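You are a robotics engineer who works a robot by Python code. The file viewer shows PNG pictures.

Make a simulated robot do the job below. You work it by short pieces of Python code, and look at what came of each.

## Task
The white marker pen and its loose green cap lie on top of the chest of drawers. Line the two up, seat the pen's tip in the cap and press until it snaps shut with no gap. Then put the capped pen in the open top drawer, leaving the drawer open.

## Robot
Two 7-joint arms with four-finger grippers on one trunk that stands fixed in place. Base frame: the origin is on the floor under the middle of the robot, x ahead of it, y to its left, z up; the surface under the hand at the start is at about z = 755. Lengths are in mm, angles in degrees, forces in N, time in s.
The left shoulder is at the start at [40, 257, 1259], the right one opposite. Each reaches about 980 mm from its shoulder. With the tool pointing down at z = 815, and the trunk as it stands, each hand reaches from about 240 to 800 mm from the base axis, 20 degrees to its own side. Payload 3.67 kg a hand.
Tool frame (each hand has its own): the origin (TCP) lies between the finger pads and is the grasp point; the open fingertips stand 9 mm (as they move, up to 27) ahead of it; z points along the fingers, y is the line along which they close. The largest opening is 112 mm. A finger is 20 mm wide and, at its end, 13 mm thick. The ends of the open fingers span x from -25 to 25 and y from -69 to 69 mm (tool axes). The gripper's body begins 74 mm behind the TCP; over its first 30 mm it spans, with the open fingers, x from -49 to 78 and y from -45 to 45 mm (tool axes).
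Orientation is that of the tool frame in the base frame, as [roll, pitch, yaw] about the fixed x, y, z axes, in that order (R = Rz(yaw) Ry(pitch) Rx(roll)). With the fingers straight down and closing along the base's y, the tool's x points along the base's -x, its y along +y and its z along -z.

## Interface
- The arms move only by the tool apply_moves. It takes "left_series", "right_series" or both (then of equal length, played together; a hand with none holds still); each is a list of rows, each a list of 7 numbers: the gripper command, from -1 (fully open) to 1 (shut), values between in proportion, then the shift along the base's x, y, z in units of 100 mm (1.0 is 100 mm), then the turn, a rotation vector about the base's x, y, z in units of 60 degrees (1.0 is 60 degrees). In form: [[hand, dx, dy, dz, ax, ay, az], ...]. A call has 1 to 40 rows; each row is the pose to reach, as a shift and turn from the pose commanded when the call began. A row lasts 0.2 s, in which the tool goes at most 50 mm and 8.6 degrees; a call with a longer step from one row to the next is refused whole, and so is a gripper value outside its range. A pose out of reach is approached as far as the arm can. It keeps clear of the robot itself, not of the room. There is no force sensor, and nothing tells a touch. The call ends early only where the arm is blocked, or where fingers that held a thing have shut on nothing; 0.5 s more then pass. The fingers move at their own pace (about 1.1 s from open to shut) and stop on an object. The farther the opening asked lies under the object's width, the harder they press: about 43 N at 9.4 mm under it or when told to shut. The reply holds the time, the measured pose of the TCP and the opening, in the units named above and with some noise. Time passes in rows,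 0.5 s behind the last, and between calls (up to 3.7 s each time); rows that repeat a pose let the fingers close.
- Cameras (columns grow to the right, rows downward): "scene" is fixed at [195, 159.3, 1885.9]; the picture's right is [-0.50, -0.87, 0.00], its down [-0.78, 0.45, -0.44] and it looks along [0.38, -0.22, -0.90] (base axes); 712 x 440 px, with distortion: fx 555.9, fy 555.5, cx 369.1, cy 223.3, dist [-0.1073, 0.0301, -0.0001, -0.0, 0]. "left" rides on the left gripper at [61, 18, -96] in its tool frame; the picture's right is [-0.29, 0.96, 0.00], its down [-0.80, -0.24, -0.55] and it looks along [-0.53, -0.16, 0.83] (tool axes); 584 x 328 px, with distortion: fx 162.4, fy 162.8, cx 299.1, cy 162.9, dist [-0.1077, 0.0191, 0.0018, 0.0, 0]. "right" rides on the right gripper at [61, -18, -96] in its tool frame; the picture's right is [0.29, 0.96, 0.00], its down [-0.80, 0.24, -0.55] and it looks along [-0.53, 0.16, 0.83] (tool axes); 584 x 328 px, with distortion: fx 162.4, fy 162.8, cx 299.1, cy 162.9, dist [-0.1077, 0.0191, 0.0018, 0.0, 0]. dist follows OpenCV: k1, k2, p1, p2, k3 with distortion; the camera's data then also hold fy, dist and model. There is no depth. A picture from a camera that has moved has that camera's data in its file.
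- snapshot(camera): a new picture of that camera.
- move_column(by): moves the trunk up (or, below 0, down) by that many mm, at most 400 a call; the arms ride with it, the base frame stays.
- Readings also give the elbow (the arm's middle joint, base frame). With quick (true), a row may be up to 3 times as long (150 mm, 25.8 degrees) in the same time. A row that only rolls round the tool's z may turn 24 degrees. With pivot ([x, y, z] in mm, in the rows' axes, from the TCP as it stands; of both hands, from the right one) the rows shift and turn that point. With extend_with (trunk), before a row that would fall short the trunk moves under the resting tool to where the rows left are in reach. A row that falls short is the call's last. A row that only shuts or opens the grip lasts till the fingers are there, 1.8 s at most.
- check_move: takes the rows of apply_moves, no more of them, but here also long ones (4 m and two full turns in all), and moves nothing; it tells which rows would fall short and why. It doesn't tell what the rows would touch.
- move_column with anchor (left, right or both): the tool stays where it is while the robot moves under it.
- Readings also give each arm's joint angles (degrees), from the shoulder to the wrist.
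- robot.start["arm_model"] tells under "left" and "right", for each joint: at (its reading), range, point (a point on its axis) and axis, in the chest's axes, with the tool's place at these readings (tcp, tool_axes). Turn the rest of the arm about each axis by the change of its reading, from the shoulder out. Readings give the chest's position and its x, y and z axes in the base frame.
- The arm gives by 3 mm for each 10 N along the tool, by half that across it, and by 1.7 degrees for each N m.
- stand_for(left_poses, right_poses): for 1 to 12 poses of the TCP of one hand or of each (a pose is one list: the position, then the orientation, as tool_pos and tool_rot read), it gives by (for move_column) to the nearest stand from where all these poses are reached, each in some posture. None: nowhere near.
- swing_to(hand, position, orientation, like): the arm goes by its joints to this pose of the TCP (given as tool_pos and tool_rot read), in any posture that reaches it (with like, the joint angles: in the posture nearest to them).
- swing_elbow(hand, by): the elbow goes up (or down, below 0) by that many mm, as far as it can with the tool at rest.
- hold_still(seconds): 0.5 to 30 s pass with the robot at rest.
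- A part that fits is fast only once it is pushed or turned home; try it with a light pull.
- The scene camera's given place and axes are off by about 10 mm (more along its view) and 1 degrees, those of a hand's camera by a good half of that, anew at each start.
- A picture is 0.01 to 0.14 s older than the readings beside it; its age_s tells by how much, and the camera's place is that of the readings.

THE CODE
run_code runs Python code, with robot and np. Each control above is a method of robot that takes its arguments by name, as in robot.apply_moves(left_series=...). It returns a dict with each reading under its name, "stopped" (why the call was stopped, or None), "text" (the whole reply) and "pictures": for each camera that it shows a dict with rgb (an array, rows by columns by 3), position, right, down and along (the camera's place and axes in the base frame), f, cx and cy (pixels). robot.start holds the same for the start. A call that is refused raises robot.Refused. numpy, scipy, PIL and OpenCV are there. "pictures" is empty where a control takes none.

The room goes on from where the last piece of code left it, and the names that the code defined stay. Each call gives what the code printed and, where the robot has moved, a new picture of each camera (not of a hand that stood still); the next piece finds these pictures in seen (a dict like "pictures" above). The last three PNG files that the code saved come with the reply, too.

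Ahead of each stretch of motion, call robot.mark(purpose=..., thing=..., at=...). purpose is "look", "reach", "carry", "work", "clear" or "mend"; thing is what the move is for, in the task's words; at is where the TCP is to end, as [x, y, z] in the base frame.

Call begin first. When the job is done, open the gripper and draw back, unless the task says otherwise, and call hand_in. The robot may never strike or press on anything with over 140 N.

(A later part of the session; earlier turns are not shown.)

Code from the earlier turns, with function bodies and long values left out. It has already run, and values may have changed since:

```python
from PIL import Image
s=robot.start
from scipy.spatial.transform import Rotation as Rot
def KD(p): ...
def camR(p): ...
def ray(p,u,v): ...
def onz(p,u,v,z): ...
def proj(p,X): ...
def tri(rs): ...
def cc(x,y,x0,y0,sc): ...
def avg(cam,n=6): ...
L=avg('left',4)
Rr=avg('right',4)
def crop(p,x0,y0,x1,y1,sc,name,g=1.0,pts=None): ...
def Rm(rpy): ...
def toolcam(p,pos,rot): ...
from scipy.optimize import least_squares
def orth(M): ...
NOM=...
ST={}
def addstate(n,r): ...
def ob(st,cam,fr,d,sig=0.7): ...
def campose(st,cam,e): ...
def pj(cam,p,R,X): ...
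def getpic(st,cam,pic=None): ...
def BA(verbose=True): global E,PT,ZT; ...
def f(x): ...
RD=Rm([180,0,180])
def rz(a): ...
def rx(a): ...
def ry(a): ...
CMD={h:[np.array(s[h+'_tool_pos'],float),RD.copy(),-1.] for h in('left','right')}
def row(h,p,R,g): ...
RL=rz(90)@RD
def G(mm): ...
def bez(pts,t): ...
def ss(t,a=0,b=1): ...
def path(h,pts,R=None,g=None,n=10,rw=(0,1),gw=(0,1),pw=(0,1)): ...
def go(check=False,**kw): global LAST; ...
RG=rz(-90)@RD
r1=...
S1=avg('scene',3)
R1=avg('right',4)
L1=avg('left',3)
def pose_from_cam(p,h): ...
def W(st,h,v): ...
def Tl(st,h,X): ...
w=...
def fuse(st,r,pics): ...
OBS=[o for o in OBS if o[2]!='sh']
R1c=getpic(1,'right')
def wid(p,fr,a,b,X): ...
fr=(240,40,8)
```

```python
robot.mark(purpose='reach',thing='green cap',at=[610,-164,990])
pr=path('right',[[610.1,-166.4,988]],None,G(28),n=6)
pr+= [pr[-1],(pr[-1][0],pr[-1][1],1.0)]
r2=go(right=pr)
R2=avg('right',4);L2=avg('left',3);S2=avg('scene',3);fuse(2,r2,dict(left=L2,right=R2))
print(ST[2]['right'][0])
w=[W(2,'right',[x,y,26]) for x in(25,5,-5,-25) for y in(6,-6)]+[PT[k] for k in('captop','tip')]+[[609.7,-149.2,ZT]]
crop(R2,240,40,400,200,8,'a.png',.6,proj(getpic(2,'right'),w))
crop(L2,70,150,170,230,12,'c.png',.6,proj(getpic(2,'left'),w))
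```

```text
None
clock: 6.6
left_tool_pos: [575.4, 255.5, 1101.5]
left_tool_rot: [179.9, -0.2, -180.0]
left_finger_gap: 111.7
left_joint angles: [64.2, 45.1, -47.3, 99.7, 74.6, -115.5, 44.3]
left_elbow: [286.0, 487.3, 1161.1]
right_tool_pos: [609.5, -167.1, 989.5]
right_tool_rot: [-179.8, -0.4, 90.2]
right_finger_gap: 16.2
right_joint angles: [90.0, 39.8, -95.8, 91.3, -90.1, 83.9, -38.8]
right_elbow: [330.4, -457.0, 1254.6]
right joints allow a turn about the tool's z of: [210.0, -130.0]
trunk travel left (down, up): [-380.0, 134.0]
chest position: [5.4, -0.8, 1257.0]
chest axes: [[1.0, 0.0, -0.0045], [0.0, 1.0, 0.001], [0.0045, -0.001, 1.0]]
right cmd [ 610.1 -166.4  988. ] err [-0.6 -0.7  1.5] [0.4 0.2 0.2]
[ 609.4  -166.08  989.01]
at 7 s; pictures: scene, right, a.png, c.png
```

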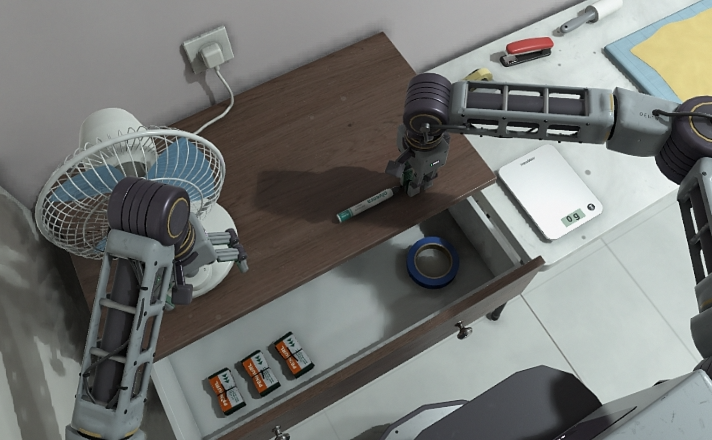

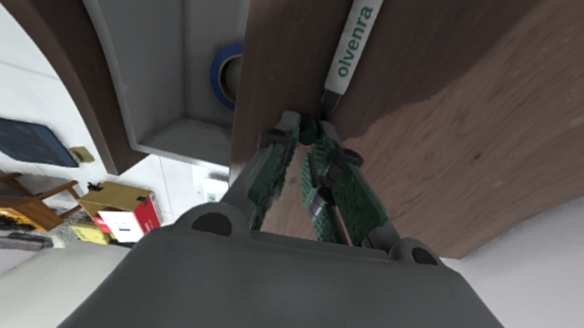

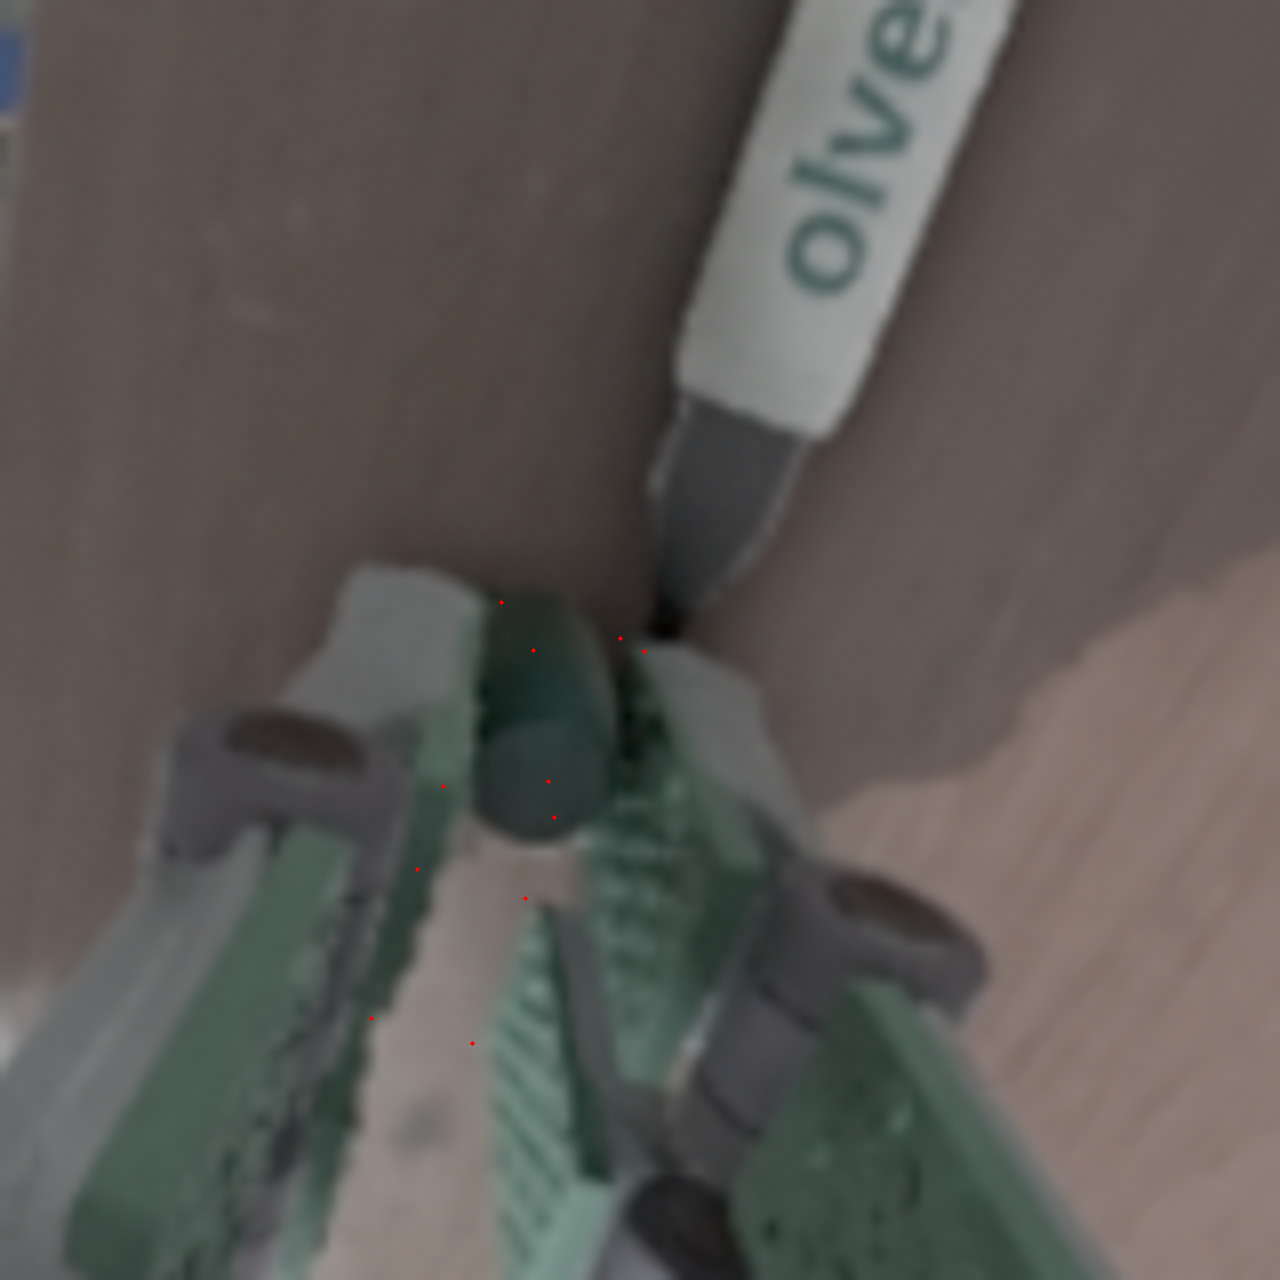

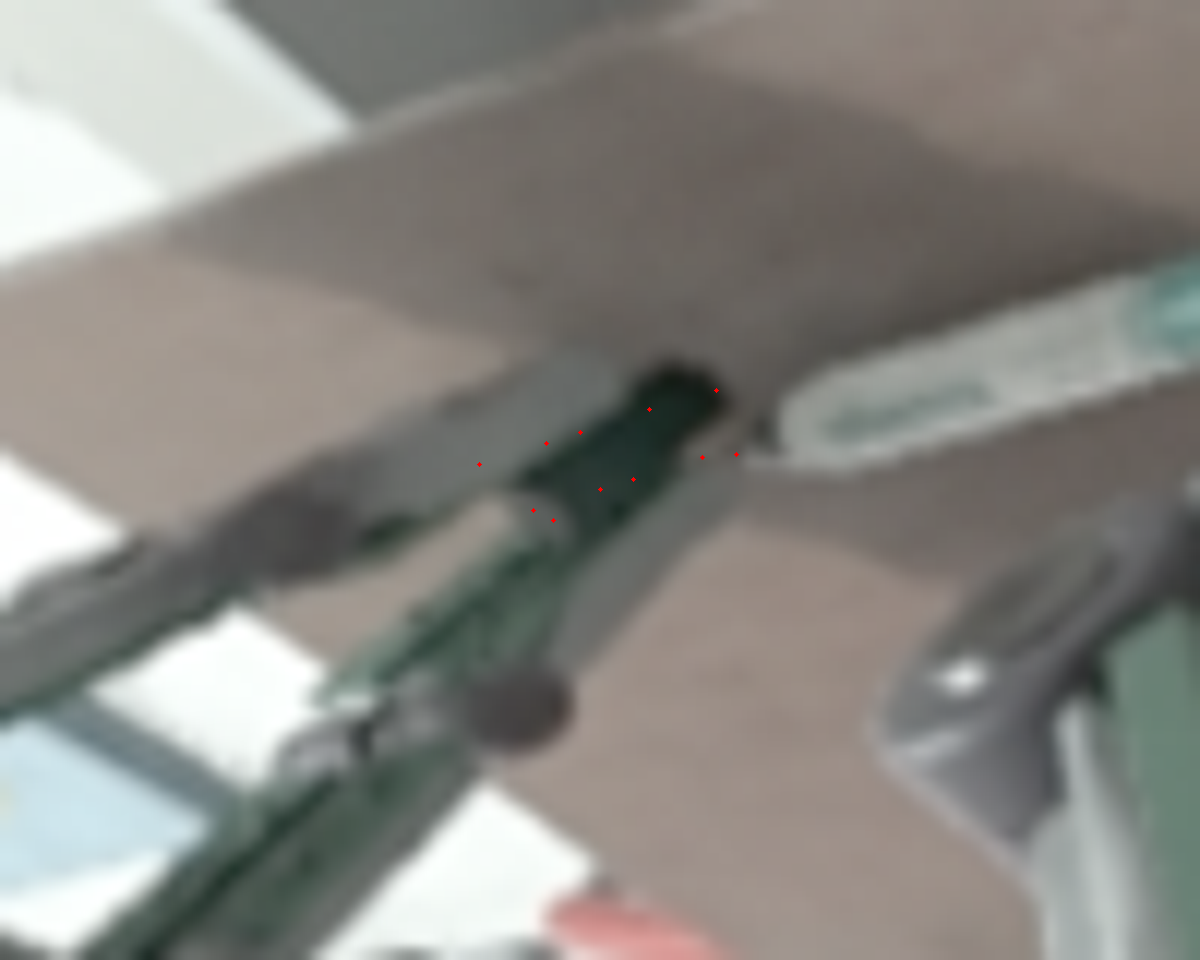

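```python
r2=robot.hold_still(seconds=0.5);print(r2['text'])
R2=avg('right',4);L2=avg('left',3);S2=avg('scene',3);fuse(2,r2,dict(left=L2,right=R2))
crop(R2,275,85,355,165,14,'a.png',.45)
crop(S2,380,160,450,210,16,'c.png',.5)
```

```text
clock: 7.1
left_tool_pos: [575.4, 255.5, 1101.5]
left_tool_rot: [179.9, -0.2, -180.0]
left_finger_gap: 111.7
left_joint angles: [64.2, 45.1, -47.3, 99.7, 74.6, -115.5, 44.3]
left_elbow: [286.0, 487.3, 1161.1]
right_tool_pos: [609.5, -167.2, 989.5]
right_tool_rot: [-179.8, -0.4, 90.2]
right_finger_gap: 16.2
right_joint angles: [90.0, 39.8, -95.8, 91.3, -90.1, 83.9, -38.8]
right_elbow: [330.9, -459.2, 1256.0]
trunk travel left (down, up): [-380.0, 134.0]
chest position: [5.4, -0.8, 1257.0]
chest axes: [[1.0, 0.0, -0.0045], [0.0, 1.0, 0.001], [0.0045, -0.001, 1.0]]
at 7 s; pictures: scene, a.png, c.png
```

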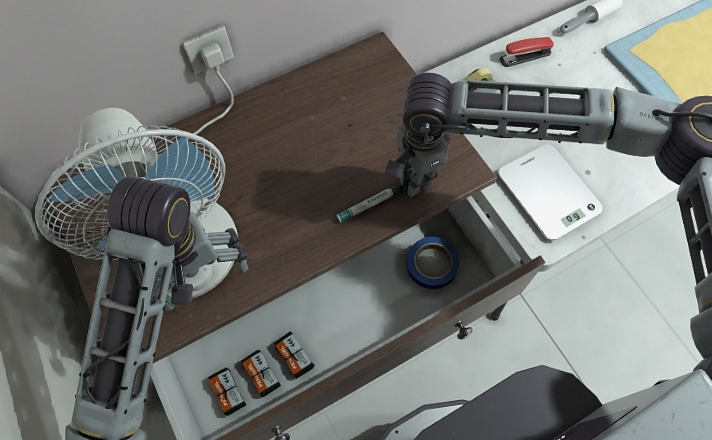

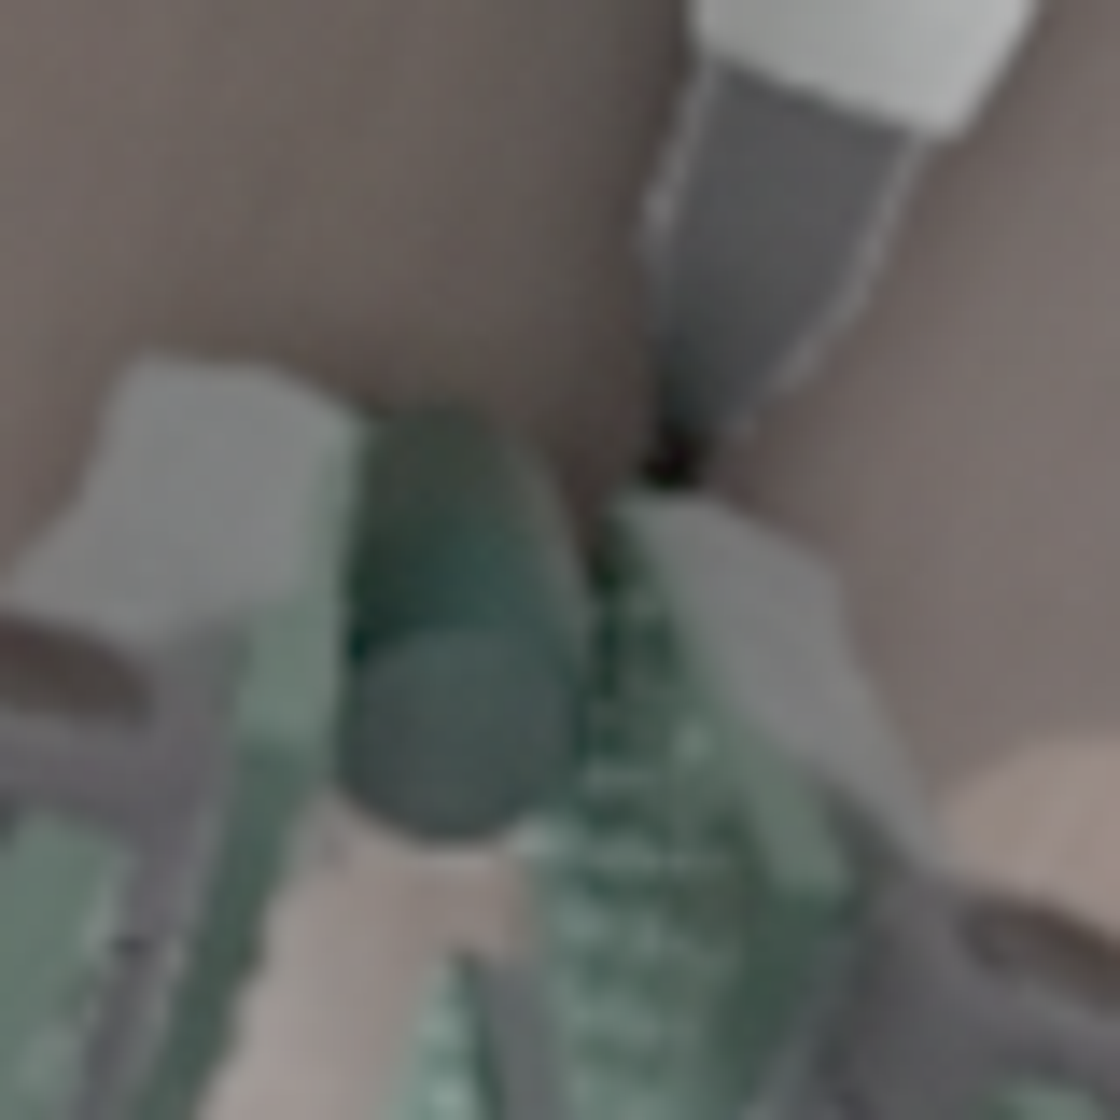

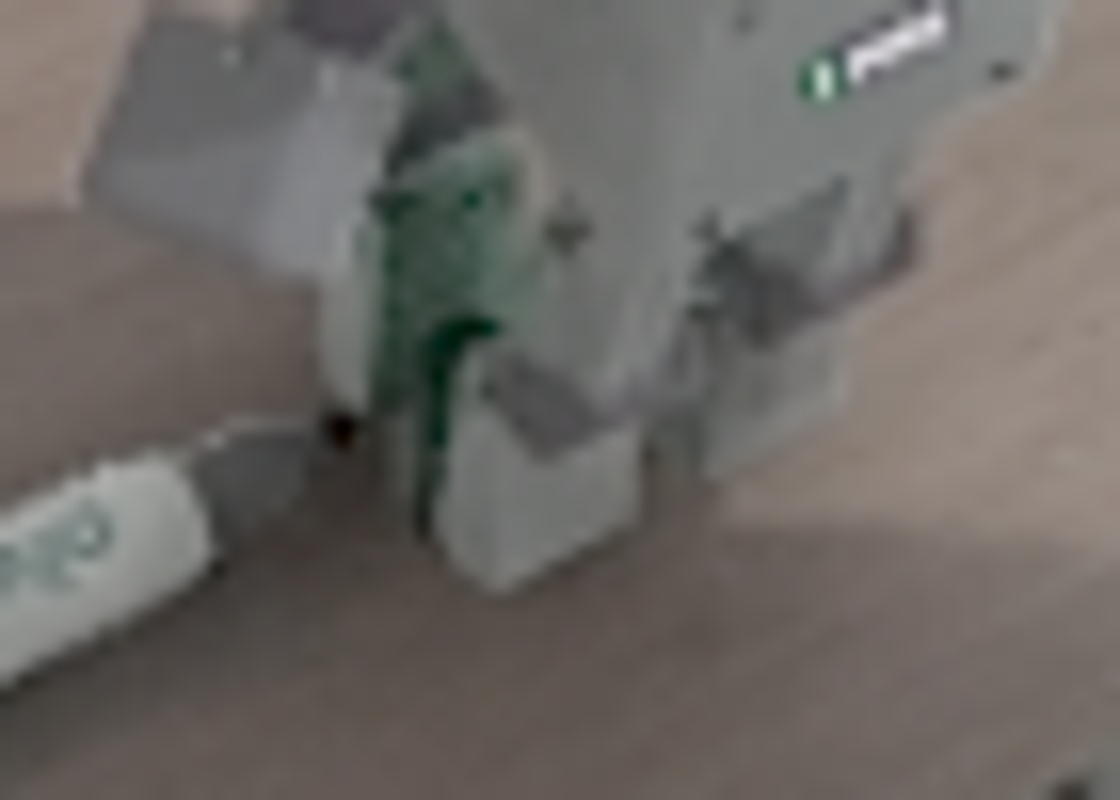

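```python
RI=ry(35)@rx(90)@RD
n=23
pr=path('right',[[610,-166.4,1055],[622,-200,1052],[634,-228,1045]],RI,None,n=n,rw=(.12,1),pw=(0,.9))
pl=path('left',[[515,180,1100],[610,-60,1095],[620,-72,1020]],RL,G(45),n=n,rw=(.15,.95),gw=(.1,.8))
if go(True,right=pr,left=pl):
    robot.mark(purpose='reach',thing='white marker pen',at=[620,-72,978])
    r3=go(right=pr,left=pl)
```

```text
right_series max step 7.782107077168063 7.565449727304122
left_series max step 28.856083185078234 7.327782436611294
every row is in reach
stopped in row 3 (left hand): the arm was blocked; the commanded pose is now the measured one
clock: 8.0
left_tool_pos: [575.4, 252.3, 1101.5]
left_tool_rot: [179.9, -0.2, 179.9]
left_finger_gap: 111.7
left_joint angles: [64.8, 45.4, -48.6, 100.0, 75.2, -114.6, 44.9]
left_elbow: [288.8, 490.8, 1167.2]
right_tool_pos: [609.9, -167.4, 989.3]
right_tool_rot: [-179.9, -0.3, 90.2]
right_finger_gap: 16.2
right_joint angles: [90.0, 39.7, -95.7, 91.0, -90.1, 84.0, -38.8]
right_elbow: [331.2, -454.0, 1256.1]
left joints allow a turn about the tool's z of: [210.0, -120.0]
right joints allow a turn about the tool's z of: [210.0, -130.0]
trunk travel left (down, up): [-380.0, 134.0]
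chest position: [6.3, -2.3, 1258.0]
chest axes: [[1.0, -0.0001, -0.0048], [0.0001, 1.0, 0.002], [0.0048, -0.002, 1.0]]
stopped in row 3 (left hand): the arm was blocked; the commanded pose is now the measured one
right cmd [ 610.1 -166.4  988. ] err [-0.2 -1.   1.3] [0.3 0.1 0.2]
left cmd [ 577.1  256.1 1101.2] err [-1.7 -3.8  0.3] [ 0.1  0.2 -0.1]
at 8 s; pictures: scene, left
```

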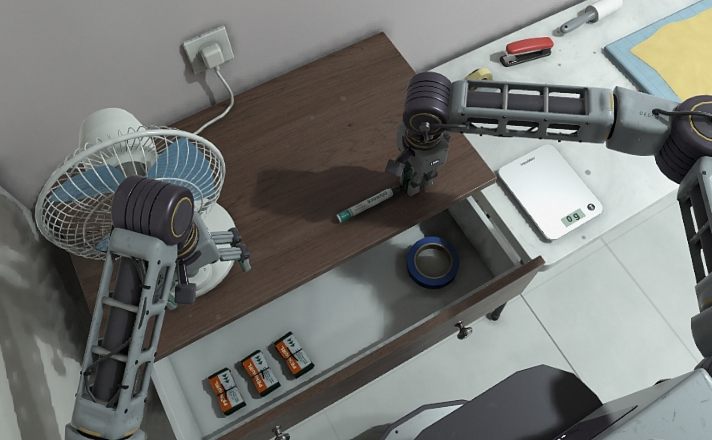

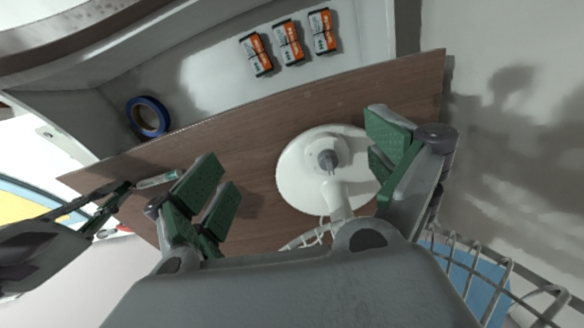

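```python
R0=getpic(0,'right',Rr)
for uv in [(872,235),(900,175),(930,118)]: print('floor line',onz(R0,*cc(*uv,200,10,4),0))
S3=avg('scene',4);L3=avg('left',4);R3=avg('right',2);fuse(3,r3,dict(left=L3,right=R3))
d=np.abs(S3['rgb']-S2['rgb']).mean(2)
Image.fromarray(np.clip(d*4,0,255).astype(np.uint8)).resize((1424,880)).save('a.png')
crop(L3,0,0,584,328,2.5,'b.png',.7)
crop(S3,0,150,260,440,4,'c.png',.7)
print([ (q[0],q[2]) for q in pl[:4]])
```

```text
floor line [184.39 564.3    0.  ]
floor line [ 75.7  555.29   0.  ]
floor line [-23.   553.14   0.  ]
[(array([ 576.09,  254.83, 1101.18]), np.float64(-1.0)), (array([ 573.33,  251.  , 1101.12]), np.float64(-1.0)), (array([ 569.42,  244.43, 1101.  ]), np.float64(-0.993411628644225)), (array([ 565.06,  234.82, 1100.8 ]), np.float64(-0.9627991098952736))]
at 8 s; pictures: a.png, b.png, c.png
```

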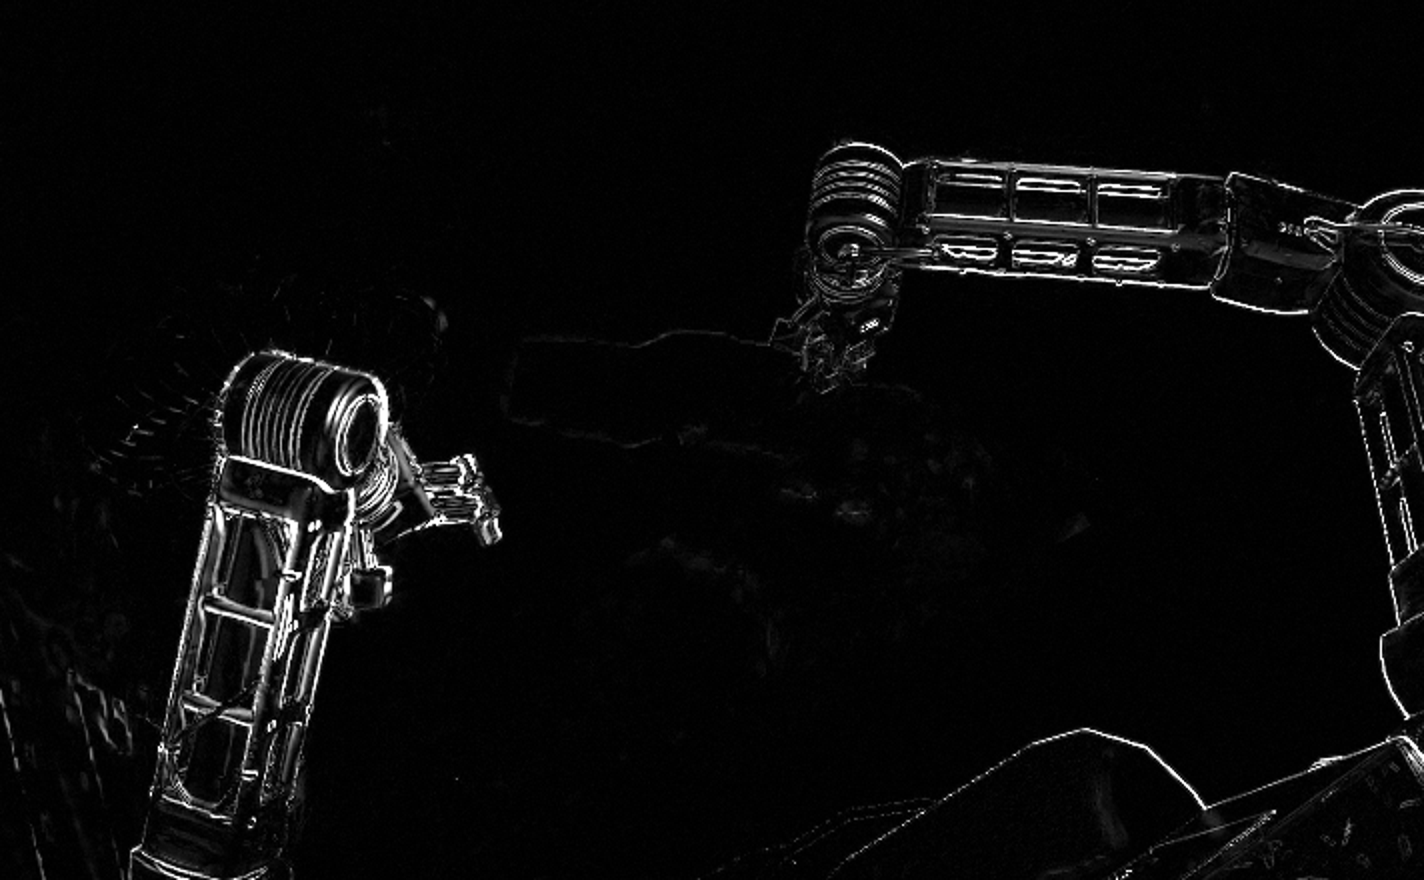

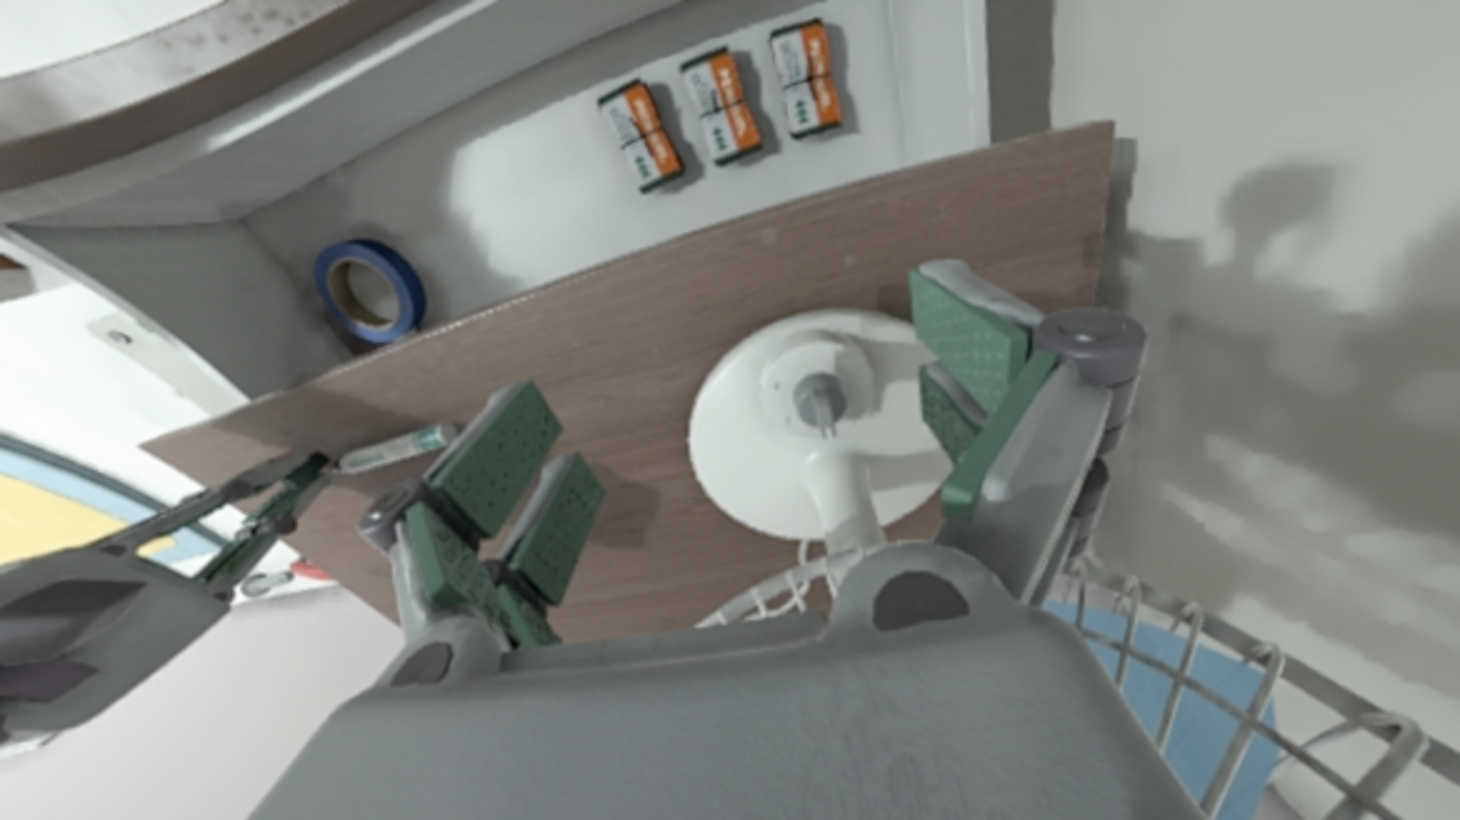

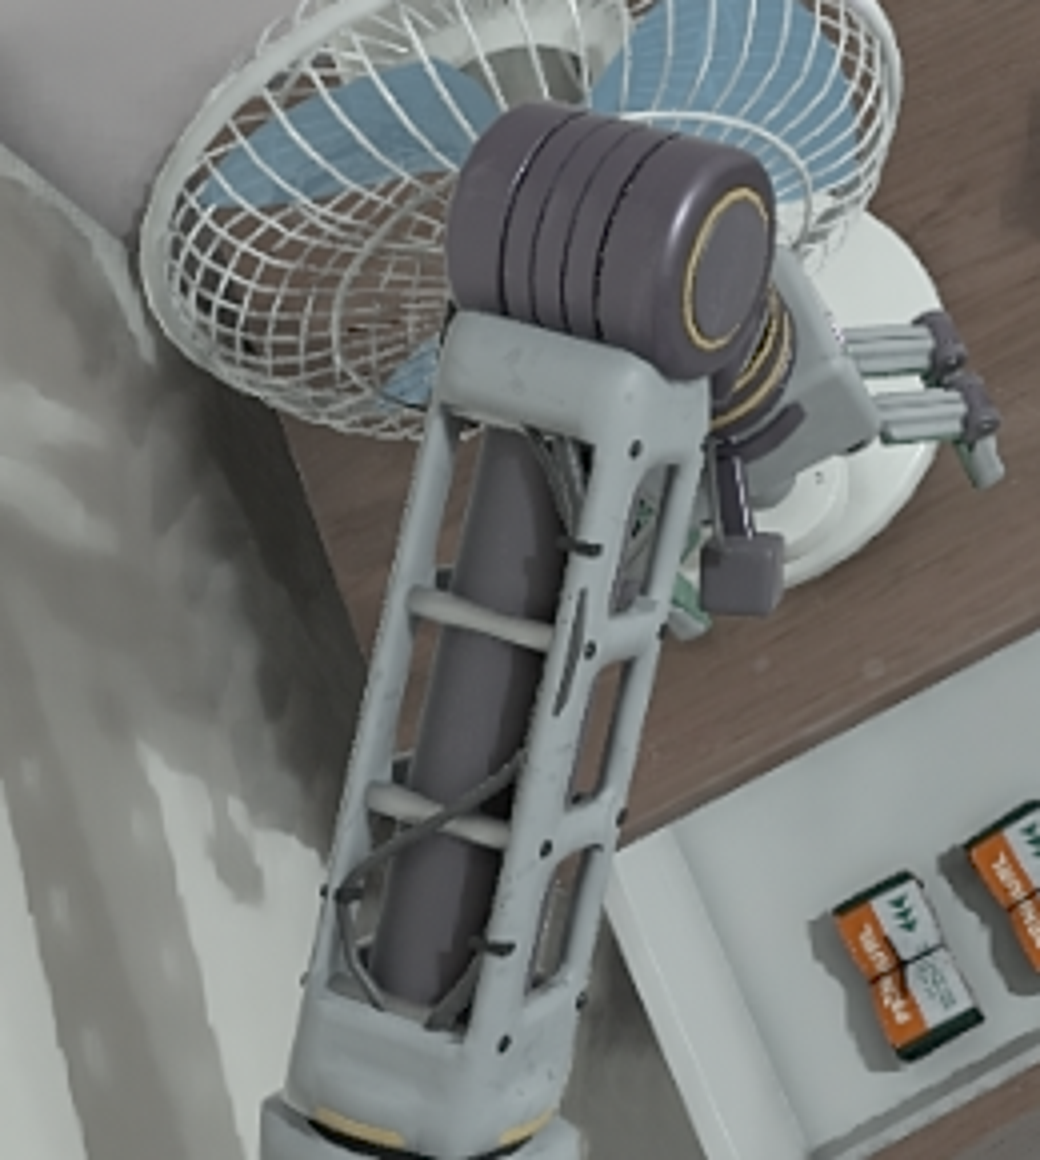

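```python
AM=s['arm_model'];CP=np.array(s['chest position']);CA=orth(np.array(s['chest axes']).T)
def FK(h,q):
    m=AM[h];R=np.eye(3);t=np.zeros(3);pts=[];ax=[]
    for i in range(7):
        p=np.array(m['point'][i]);a=np.array(m['axis'][i]);a=a/np.linalg.norm(a)
        pts.append(CP+CA@(R@p+t));ax.append(CA@R@a)
        Q=Rot.from_rotvec(a*np.radians(q[i]-m['at'][i])).as_matrix()
        t=t+R@(p-Q@p);R=R@Q
    return CP+CA@(R@np.array(m['tcp'])+t),CA@R@orth(np.array(m['tool_axes']).T),pts,ax
def sim(h,q,ps,p0):
    q=np.array(q,float);off=FK(h,q)[0]-p0;out=[]
    for p,R,g in ps:
        for it in range(15):
            t,T,pts,ax=FK(h,q)
            J=np.array([np.r_[np.cross(a,t-c)/1000,a] for a,c in zip(ax,pts)]).T
            q+=.5*np.degrees(np.linalg.pinv(J)@np.r_[(p+off-t)/1000,Rot.from_matrix(R@T.T).as_rotvec()])
        sh,el,wr=pts[1],pts[3],pts[5];u=(wr-sh)/np.linalg.norm(wr-sh);c=sh+u*((el-sh)@u);rad=np.linalg.norm(el-c)
        out.append((q.copy(),el,c[1]+rad*np.sqrt(1-u[1]**2),wr))
    return out
keep={h:list(CMD[h]) for h in CMD}
CMD['right']=[np.array(s['right_tool_pos']),RD,-1]
o=sim('right',s['right_joint angles'],path('right',[[595,-185,1130],[611,-165.5,1035]],RG,G(40),n=17),np.array(s['right_tool_pos']));print(o[-1],r1['right_joint angles'],r1['right_elbow'])
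for x in sim('left',r2['left_joint angles'],pl[:6],np.array(r2['left_tool_pos'])):print('old',x[0][5].round(1),x[1],x[2].round())
for h in CMD: CMD[h]=[np.array(r3[h+'_tool_pos']),Rm(r3[h+'_tool_rot']),keep[h][2]]
from scipy.interpolate import PchipInterpolator as PC
n=20
k=[0,1,2,3,5,8,12,16,20]
wx=PC(k,[575.4,575.4,575,574,572,580,605,618,620]);wy=PC(k,[252.3,238,213,184,124,42,-35,-66,-72]);wz=PC(k,[1101.5,1096,1087,1078,1064,1052,1040,1026,1020])
tilt=PC(k,[0,3.5,6,7,6.5,4,1,0,0])
pl=[]
for i in range(1,n+1):
    R=rx(-float(tilt(i)))@rz(90*ss(i/n,.15,1))@RD
    wr=np.array([wx(i),wy(i),wz(i)+221]);pl.append((wr+221*R[:,2],R,-1+(G(45)+1)*ss(i/n,.1,.8)))
for x,q in zip(sim('left',r3['left_joint angles'],pl,np.array(r3['left_tool_pos'])),pl):print(q[0].round(),x[0][5:].round(1),x[1].round(),x[2].round())
pr=path('right',[[610,-167.4,1058],[622,-200,1052],[634,-228,1045]],RI,None,n=n,rw=(.08,1),pw=(0,.8))
go(True,right=pr,left=pl)
```

```text
(array([ 87.42,  39.6 , -86.52,  90.96, -91.96,  91.87, -38.73]), array([ 331.99, -454.85, 1248.25]), np.float64(25.831123827790663), array([ 607.08, -163.47, 1260.26])) [93.7, 39.3, -94.3, 90.9, -87.2, 88.2, -38.7] [332.2, -454.4, 1276.1]
old -115.5 [ 289.41  488.92 1163.76] 521.0
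old -115.6 [ 289.71  488.27 1162.97] 521.0
old -115.7 [ 290.72  486.66 1161.73] 520.0
old -116.0 [ 292.98  483.43 1160.05] 518.0
old -116.3 [ 297.06  477.76 1157.76] 513.0
old -116.7 [ 303.22  469.02 1154.96] 506.0
[ 575.  225. 1096.] [-112.6   47.1] [ 295.  481. 1158.] 515.0
[ 575.  190. 1088.] [-110.7   49.8] [ 303.  466. 1150.] 503.0
[ 574.  157. 1080.] [-109.5   52.4] [ 313.  449. 1143.] 488.0
[ 573.  127. 1072.] [-109.1   55.6] [ 323.  432. 1138.] 471.0
[ 572.   99. 1065.] [-108.8   60.2] [ 333.  412. 1135.] 452.0
[ 573.   72. 1061.] [-108.9   65.7] [ 342.  391. 1133.] 431.0
[ 576.   48. 1056.] [-109.2   71.9] [ 351.  369. 1133.] 409.0
[ 580.   27. 1053.] [-109.4   78.5] [ 358.  349. 1134.] 387.0
[ 585.    7. 1049.] [-109.6   85.5] [ 363.  328. 1135.] 366.0
[ 592.  -11. 1046.] [-109.7   92.5] [ 368.  307. 1137.] 344.0
[ 599.  -27. 1043.] [-109.6   99.6] [ 371.  288. 1139.] 324.0
[ 605.  -39. 1040.] [-109.5  106.7] [ 373.  273. 1140.] 308.0
[ 609.  -48. 1036.] [-109.4  113.8] [ 373.  260. 1140.] 296.0
[ 613.  -56. 1032.] [-109.2  120.5] [ 373.  250. 1140.] 285.0
[ 616.  -62. 1029.] [-109.   126.8] [ 372.  241. 1140.] 276.0
[ 618.  -66. 1026.] [-108.9  132.4] [ 372.  235. 1138.] 271.0
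[ 619.  -68. 1024.] [-108.9  137.2] [ 371.  232. 1137.] 268.0
[ 619.  -70. 1022.] [-108.9  140.9] [ 370.  229. 1135.] 266.0
[ 620.  -72. 1021.] [-108.9  143.3] [ 369.  227. 1134.] 264.0
[ 620.  -72. 1020.] [-108.8  144.1] [ 369.  226. 1134.] 263.0
right_series max step 10.031164326333089 8.300433009792082
left_series max step 35.569827780594835 7.951676574405273
every row is in reach
at 8 s; pictures: scene
```

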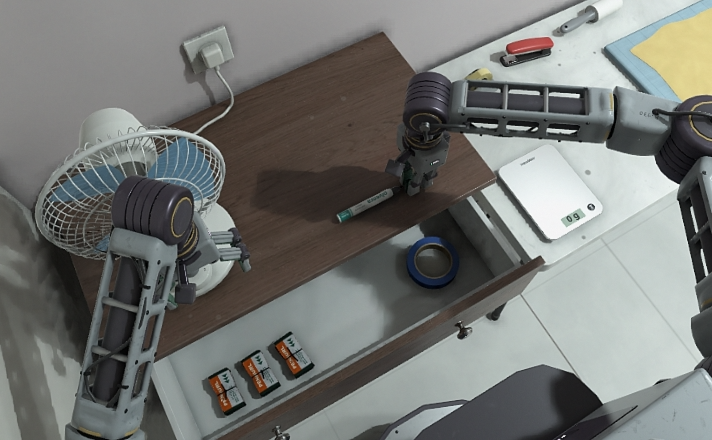

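```python
robot.mark(purpose='reach',thing='white marker pen',at=[620,-72,978])
r4=go(right=pr,left=pl)
```

```text
stopped in row 2 (left hand): the arm was blocked; the commanded pose is now the measured one
clock: 8.8
left_tool_pos: [574.4, 244.1, 1099.3]
left_tool_rot: [-179.4, -0.1, 179.9]
left_finger_gap: 111.7
left_joint angles: [65.6, 45.6, -49.9, 100.2, 76.5, -113.4, 45.7]
left_elbow: [286.5, 492.8, 1170.7]
right_tool_pos: [608.7, -166.6, 989.1]
right_tool_rot: [-179.9, -0.3, 90.2]
right_finger_gap: 16.2
right_joint angles: [90.0, 39.7, -95.7, 91.1, -90.1, 84.0, -38.7]
right_elbow: [330.2, -458.5, 1253.1]
left joints allow a turn about the tool's z of: [210.0, -120.0]
right joints allow a turn about the tool's z of: [210.0, -130.0]
trunk travel left (down, up): [-380.0, 134.0]
chest position: [6.0, -2.5, 1257.8]
chest axes: [[1.0, 0.0001, -0.0046], [-0.0001, 1.0, 0.0021], [0.0046, -0.0021, 1.0]]
stopped in row 2 (left hand): the arm was blocked; the commanded pose is now the measured one
right cmd [ 609.9 -167.4  989.3] err [-1.2  0.8 -0.2] [0. 0. 0.]
left cmd [ 575.4  252.3 1101.5] err [-1.  -8.2 -2.2] [-0.7 -0.1  0. ]
at 9 s; pictures: scene, left
```

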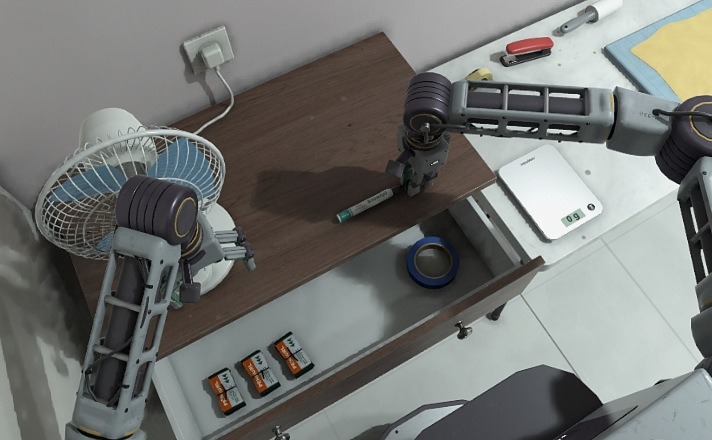

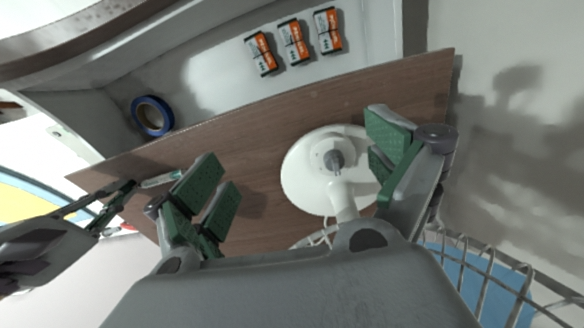

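```python
for h in CMD: CMD[h]=[np.array(r4[h+'_tool_pos']),Rm(r4[h+'_tool_rot']),CMD[h][2]]
q0=np.array(r4['left_joint angles'])
tp=[565,100,1065];tR=rz(40)@RD
o=sim('left',q0,path('left',[tp],tR,n=12),CMD['left'][0]);q1=o[-1][0];print(q1,o[-1][1:])
off=FK('left',q0)[0]-CMD['left'][0]
for t in np.linspace(0,1,11):
    p,T,pts,ax=FK('left',q0+(q1-q0)*t);print((p-off).round(),pts[3].round(),pts[5].round(),T[:,2])
print(Rot.from_matrix(tR).as_euler('xyz',degrees=True))
S4=avg('scene',4);d=np.abs(S4['rgb']-S2['rgb']).mean(2)
Image.fromarray(np.clip(d*4,0,255).astype(np.uint8)).resize((1424,880)).save('a.png')
```

```text
[  64.26   28.12  -54.1    97.97   68.83 -114.33   98.02] (array([ 339.35,  399.98, 1136.54]), np.float64(439.4122118132168), array([ 560.36,  103.12, 1290.48]))
[ 574.  244. 1099.] [ 289.  491. 1170.] [ 569.  250. 1325.] [ 0.   -0.01 -1.  ]
[ 575.  230. 1095.] [ 296.  483. 1166.] [ 571.  236. 1320.] [-0.   -0.01 -1.  ]
[ 576.  216. 1091.] [ 302.  474. 1162.] [ 571.  221. 1316.] [-0.   -0.01 -1.  ]
[ 576.  202. 1087.] [ 307.  466. 1159.] [ 571.  207. 1312.] [-0.   -0.01 -1.  ]
[ 575.  187. 1083.] [ 313.  457. 1155.] [ 571.  192. 1309.] [-0.   -0.01 -1.  ]
[ 574.  173. 1080.] [ 318.  448. 1152.] [ 571.  177. 1305.] [-0.   -0.01 -1.  ]
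[ 573.  158. 1076.] [ 323.  439. 1149.] [ 569.  162. 1302.] [-0. -0. -1.]
[ 572.  144. 1073.] [ 327.  429. 1145.] [ 568.  148. 1299.] [-0. -0. -1.]
[ 570.  129. 1070.] [ 332.  420. 1142.] [ 566.  133. 1296.] [-0. -0. -1.]
[ 568.  115. 1068.] [ 336.  410. 1139.] [ 563.  118. 1293.] [-0. -0. -1.]
[ 565.  100. 1065.] [ 339.  400. 1137.] [ 560.  103. 1290.] [ 0. -0. -1.]
[ 180.    0. -140.]
at 9 s; pictures: a.png
```

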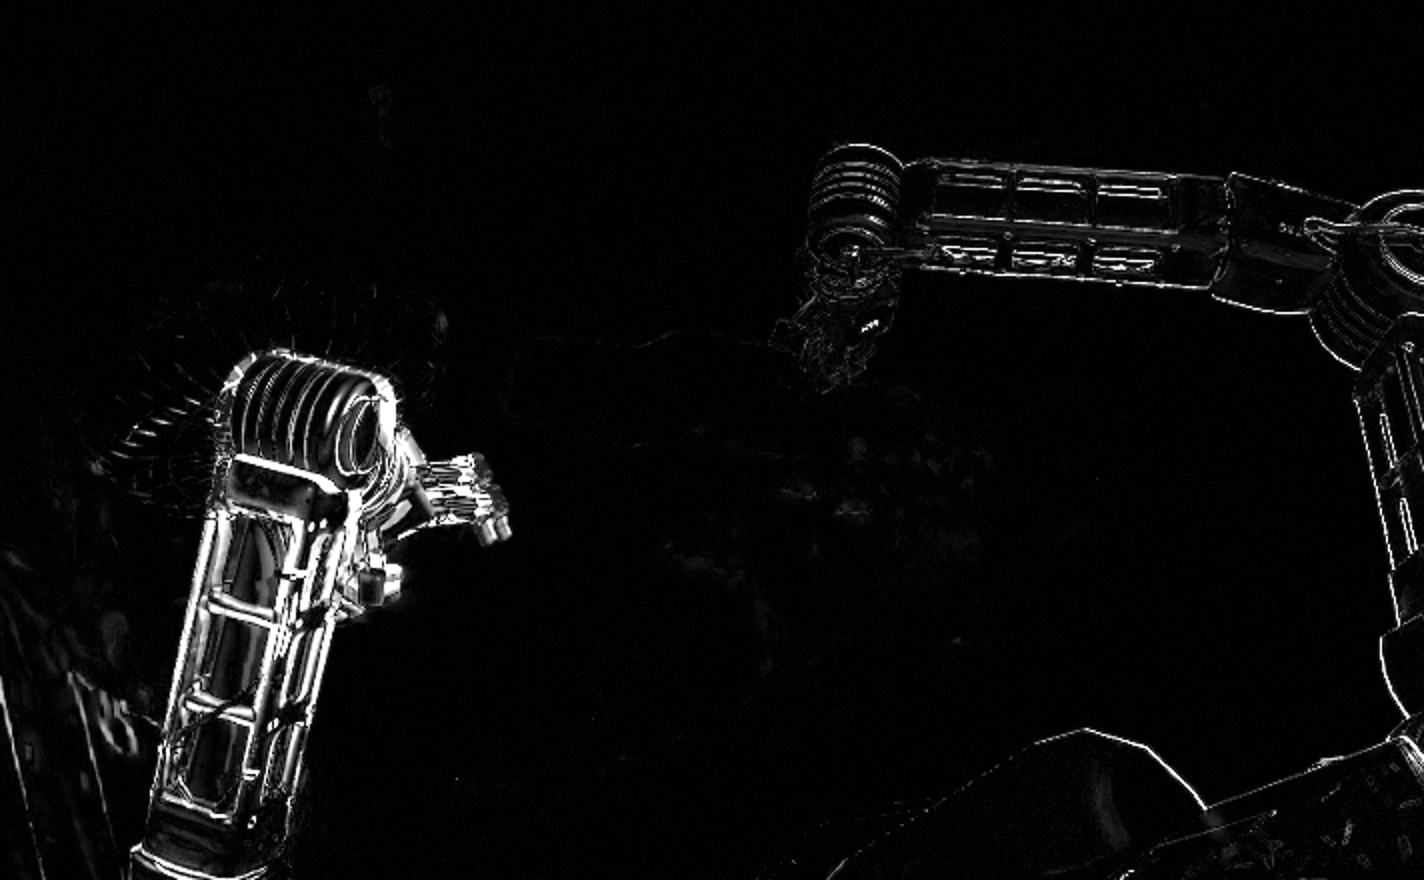

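```python
tp=np.array([562,85,1060.]);tR=rz(28)@RD
def f(q):
    p,T,pts,ax=FK('left',q);return np.r_[p-off-tp,300*Rot.from_matrix(T@tR.T).as_rotvec(),q[5]+107]
q1=least_squares(f,q1).x;print(q1)
ey=[FK('left',q0+(q1-q0)*t)[2][3][1] for t in np.linspace(0,1,11)];print(np.round(ey))
assert np.all(np.diff(ey)<-4)
robot.mark(purpose='mend',thing='left elbow off the wall, on the way to the white marker pen',at=list(tp))
r5=robot.swing_to(hand='left',position=list(tp),orientation=list(Rot.from_matrix(tR).as_euler('xyz',degrees=True)),like=list(q1))
print(r5['text'])
```

```text
[  72.29   30.66  -65.14   97.68   76.42 -107.     89.66]
[491. 484. 476. 469. 461. 453. 445. 437. 428. 420. 411.]
clock: 10.9
left_tool_pos: [563.4, 84.0, 1058.1]
left_tool_rot: [179.7, -0.3, -152.1]
left_finger_gap: 111.7
left_joint angles: [71.3, 29.7, -63.9, 97.2, 75.2, -108.0, 89.4]
left_elbow: [344.1, 406.8, 1170.4]
right_tool_pos: [609.6, -164.3, 990.2]
right_tool_rot: [-179.9, -0.3, 90.3]
right_finger_gap: 16.2
right_joint angles: [90.0, 39.8, -95.7, 91.3, -90.1, 84.0, -38.7]
right_elbow: [331.5, -456.3, 1256.9]
trunk travel left (down, up): [-380.0, 134.0]
chest position: [6.5, -1.2, 1258.3]
chest axes: [[1.0, 0.0, -0.0054], [0.0, 1.0, 0.0004], [0.0054, -0.0004, 1.0]]
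at 11 s; pictures: scene, left
```

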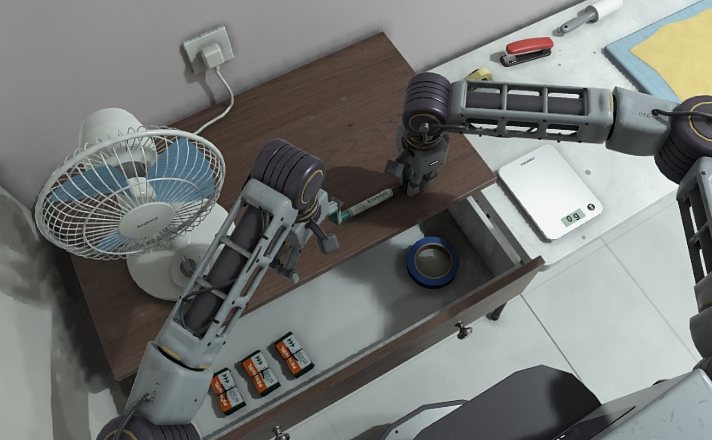

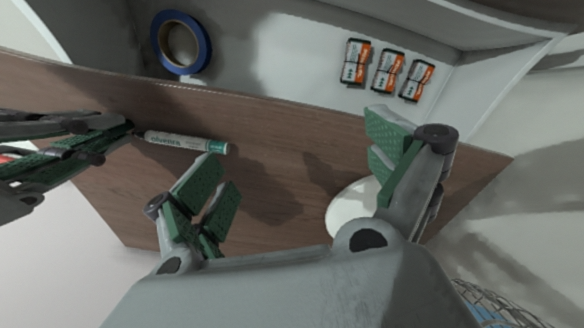

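```python
L5=avg('left',3);R5=avg('right',3);fuse(5,r5,dict(left=L5,right=R5))
crop(L5,90,85,250,175,8,'a.png',.6,proj(getpic(5,'left'),[PT[k] for k in('butt','tip','sh','captop')]))
CMD['left']=[tp,tR,-1.]
n=20
pr=path('right',[[609,-166.6,1058],[622,-200,1052],[634,-228,1045]],RI,None,n=n,rw=(.08,1),pw=(0,.8))
pl=path('left',[[605,-45,1058],[620,-72,1020]],RL,G(45),n=n,rw=(.15,1),gw=(.15,.8),pw=(.2,1))
if go(True,right=pr,left=pl):
    robot.mark(purpose='reach',thing='white marker pen',at=[620,-72,978])
    r6=go(right=pr,left=pl)
```

```text
right_series max step 10.084224622728053 8.300433009792082
left_series max step 18.308426714935912 5.4642784449419874
every row is in reach
None
clock: 16.1
left_tool_pos: [619.5, -72.6, 1019.8]
left_tool_rot: [-179.7, 0.0, -90.2]
left_finger_gap: 46.1
left_joint angles: [77.8, 5.1, -74.0, 68.2, 72.6, -98.6, 149.8]
left_elbow: [385.9, 254.8, 1193.6]
right_tool_pos: [634.6, -227.2, 1045.0]
right_tool_rot: [90.2, -35.1, 179.9]
right_finger_gap: 16.2
right_joint angles: [51.4, 51.2, -58.9, 70.2, -19.7, 76.0, -153.7]
right_elbow: [238.5, -512.6, 1122.2]
left joints allow a turn about the tool's z of: [320.0, -20.0]
right joints allow a turn about the tool's z of: [350.0, -20.0]
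trunk travel left (down, up): [-380.0, 134.0]
chest position: [7.4, -2.8, 1257.1]
chest axes: [[1.0, 0.0, -0.0053], [0.0, 1.0, 0.0019], [0.0053, -0.0019, 1.0]]
right cmd [ 634. -228. 1045.] err [0.6 0.8 0. ] [-0.16  0.1   0.01]
left cmd [ 620.  -72. 1020.] err [-0.5 -0.6 -0.2] [-0.  -0.3 -0.2]
at 16 s; pictures: scene, right, left, a.png
```

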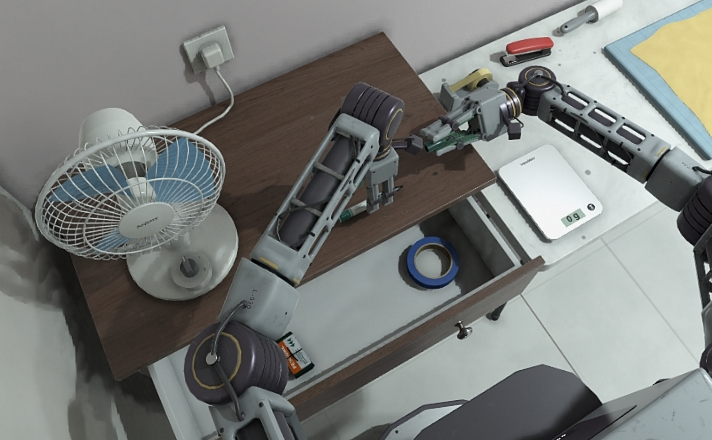

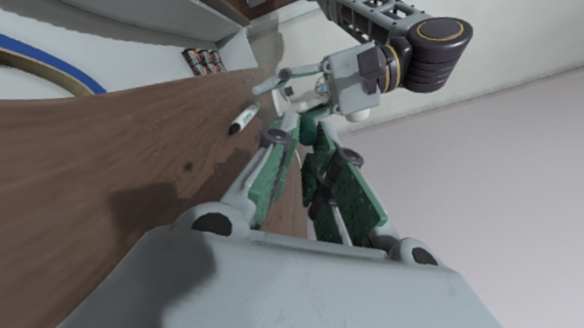

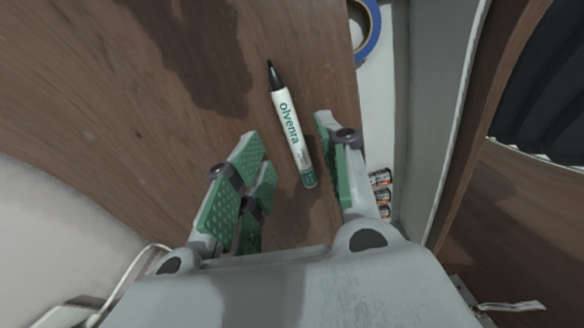

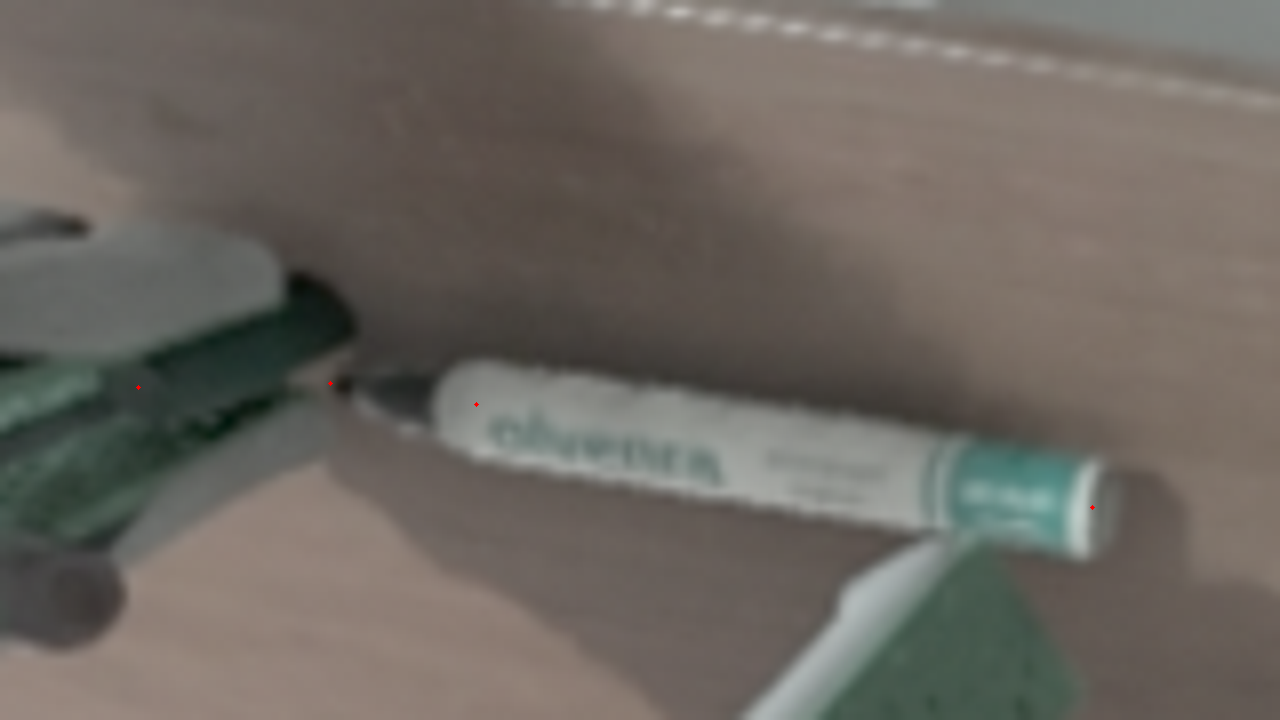

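```python
L6=avg('left',4);R6=avg('right',4);S6=avg('scene',4);fuse(6,r6,dict(left=L6,right=R6))
CAPT=Tl(2,'right',PT['captop']);CAPM=Tl(2,'right',[609.7,-149.2,ZT]);print(CAPT,CAPM)
w=[W(6,'left',[x,y,24]) for x in(25,5,-5,-25) for y in(23,-23)]+[PT[k] for k in('tip','butt','sh','spot2')]+[W(6,'right',CAPT),W(6,'right',CAPM)]
crop(L6,220,45,370,200,8,'a.png',.6,proj(getpic(6,'left'),w))
crop(R6,210,55,350,155,10,'b.png',.6,proj(getpic(6,'right'),w))
crop(S6,330,110,460,230,10,'c.png',.6,proj(getpic(6,'scene'),w))
```

```text
[17.03  0.34  6.17] [16.72  0.47 41.25]
at 16 s; pictures: a.png, b.png, c.png
```

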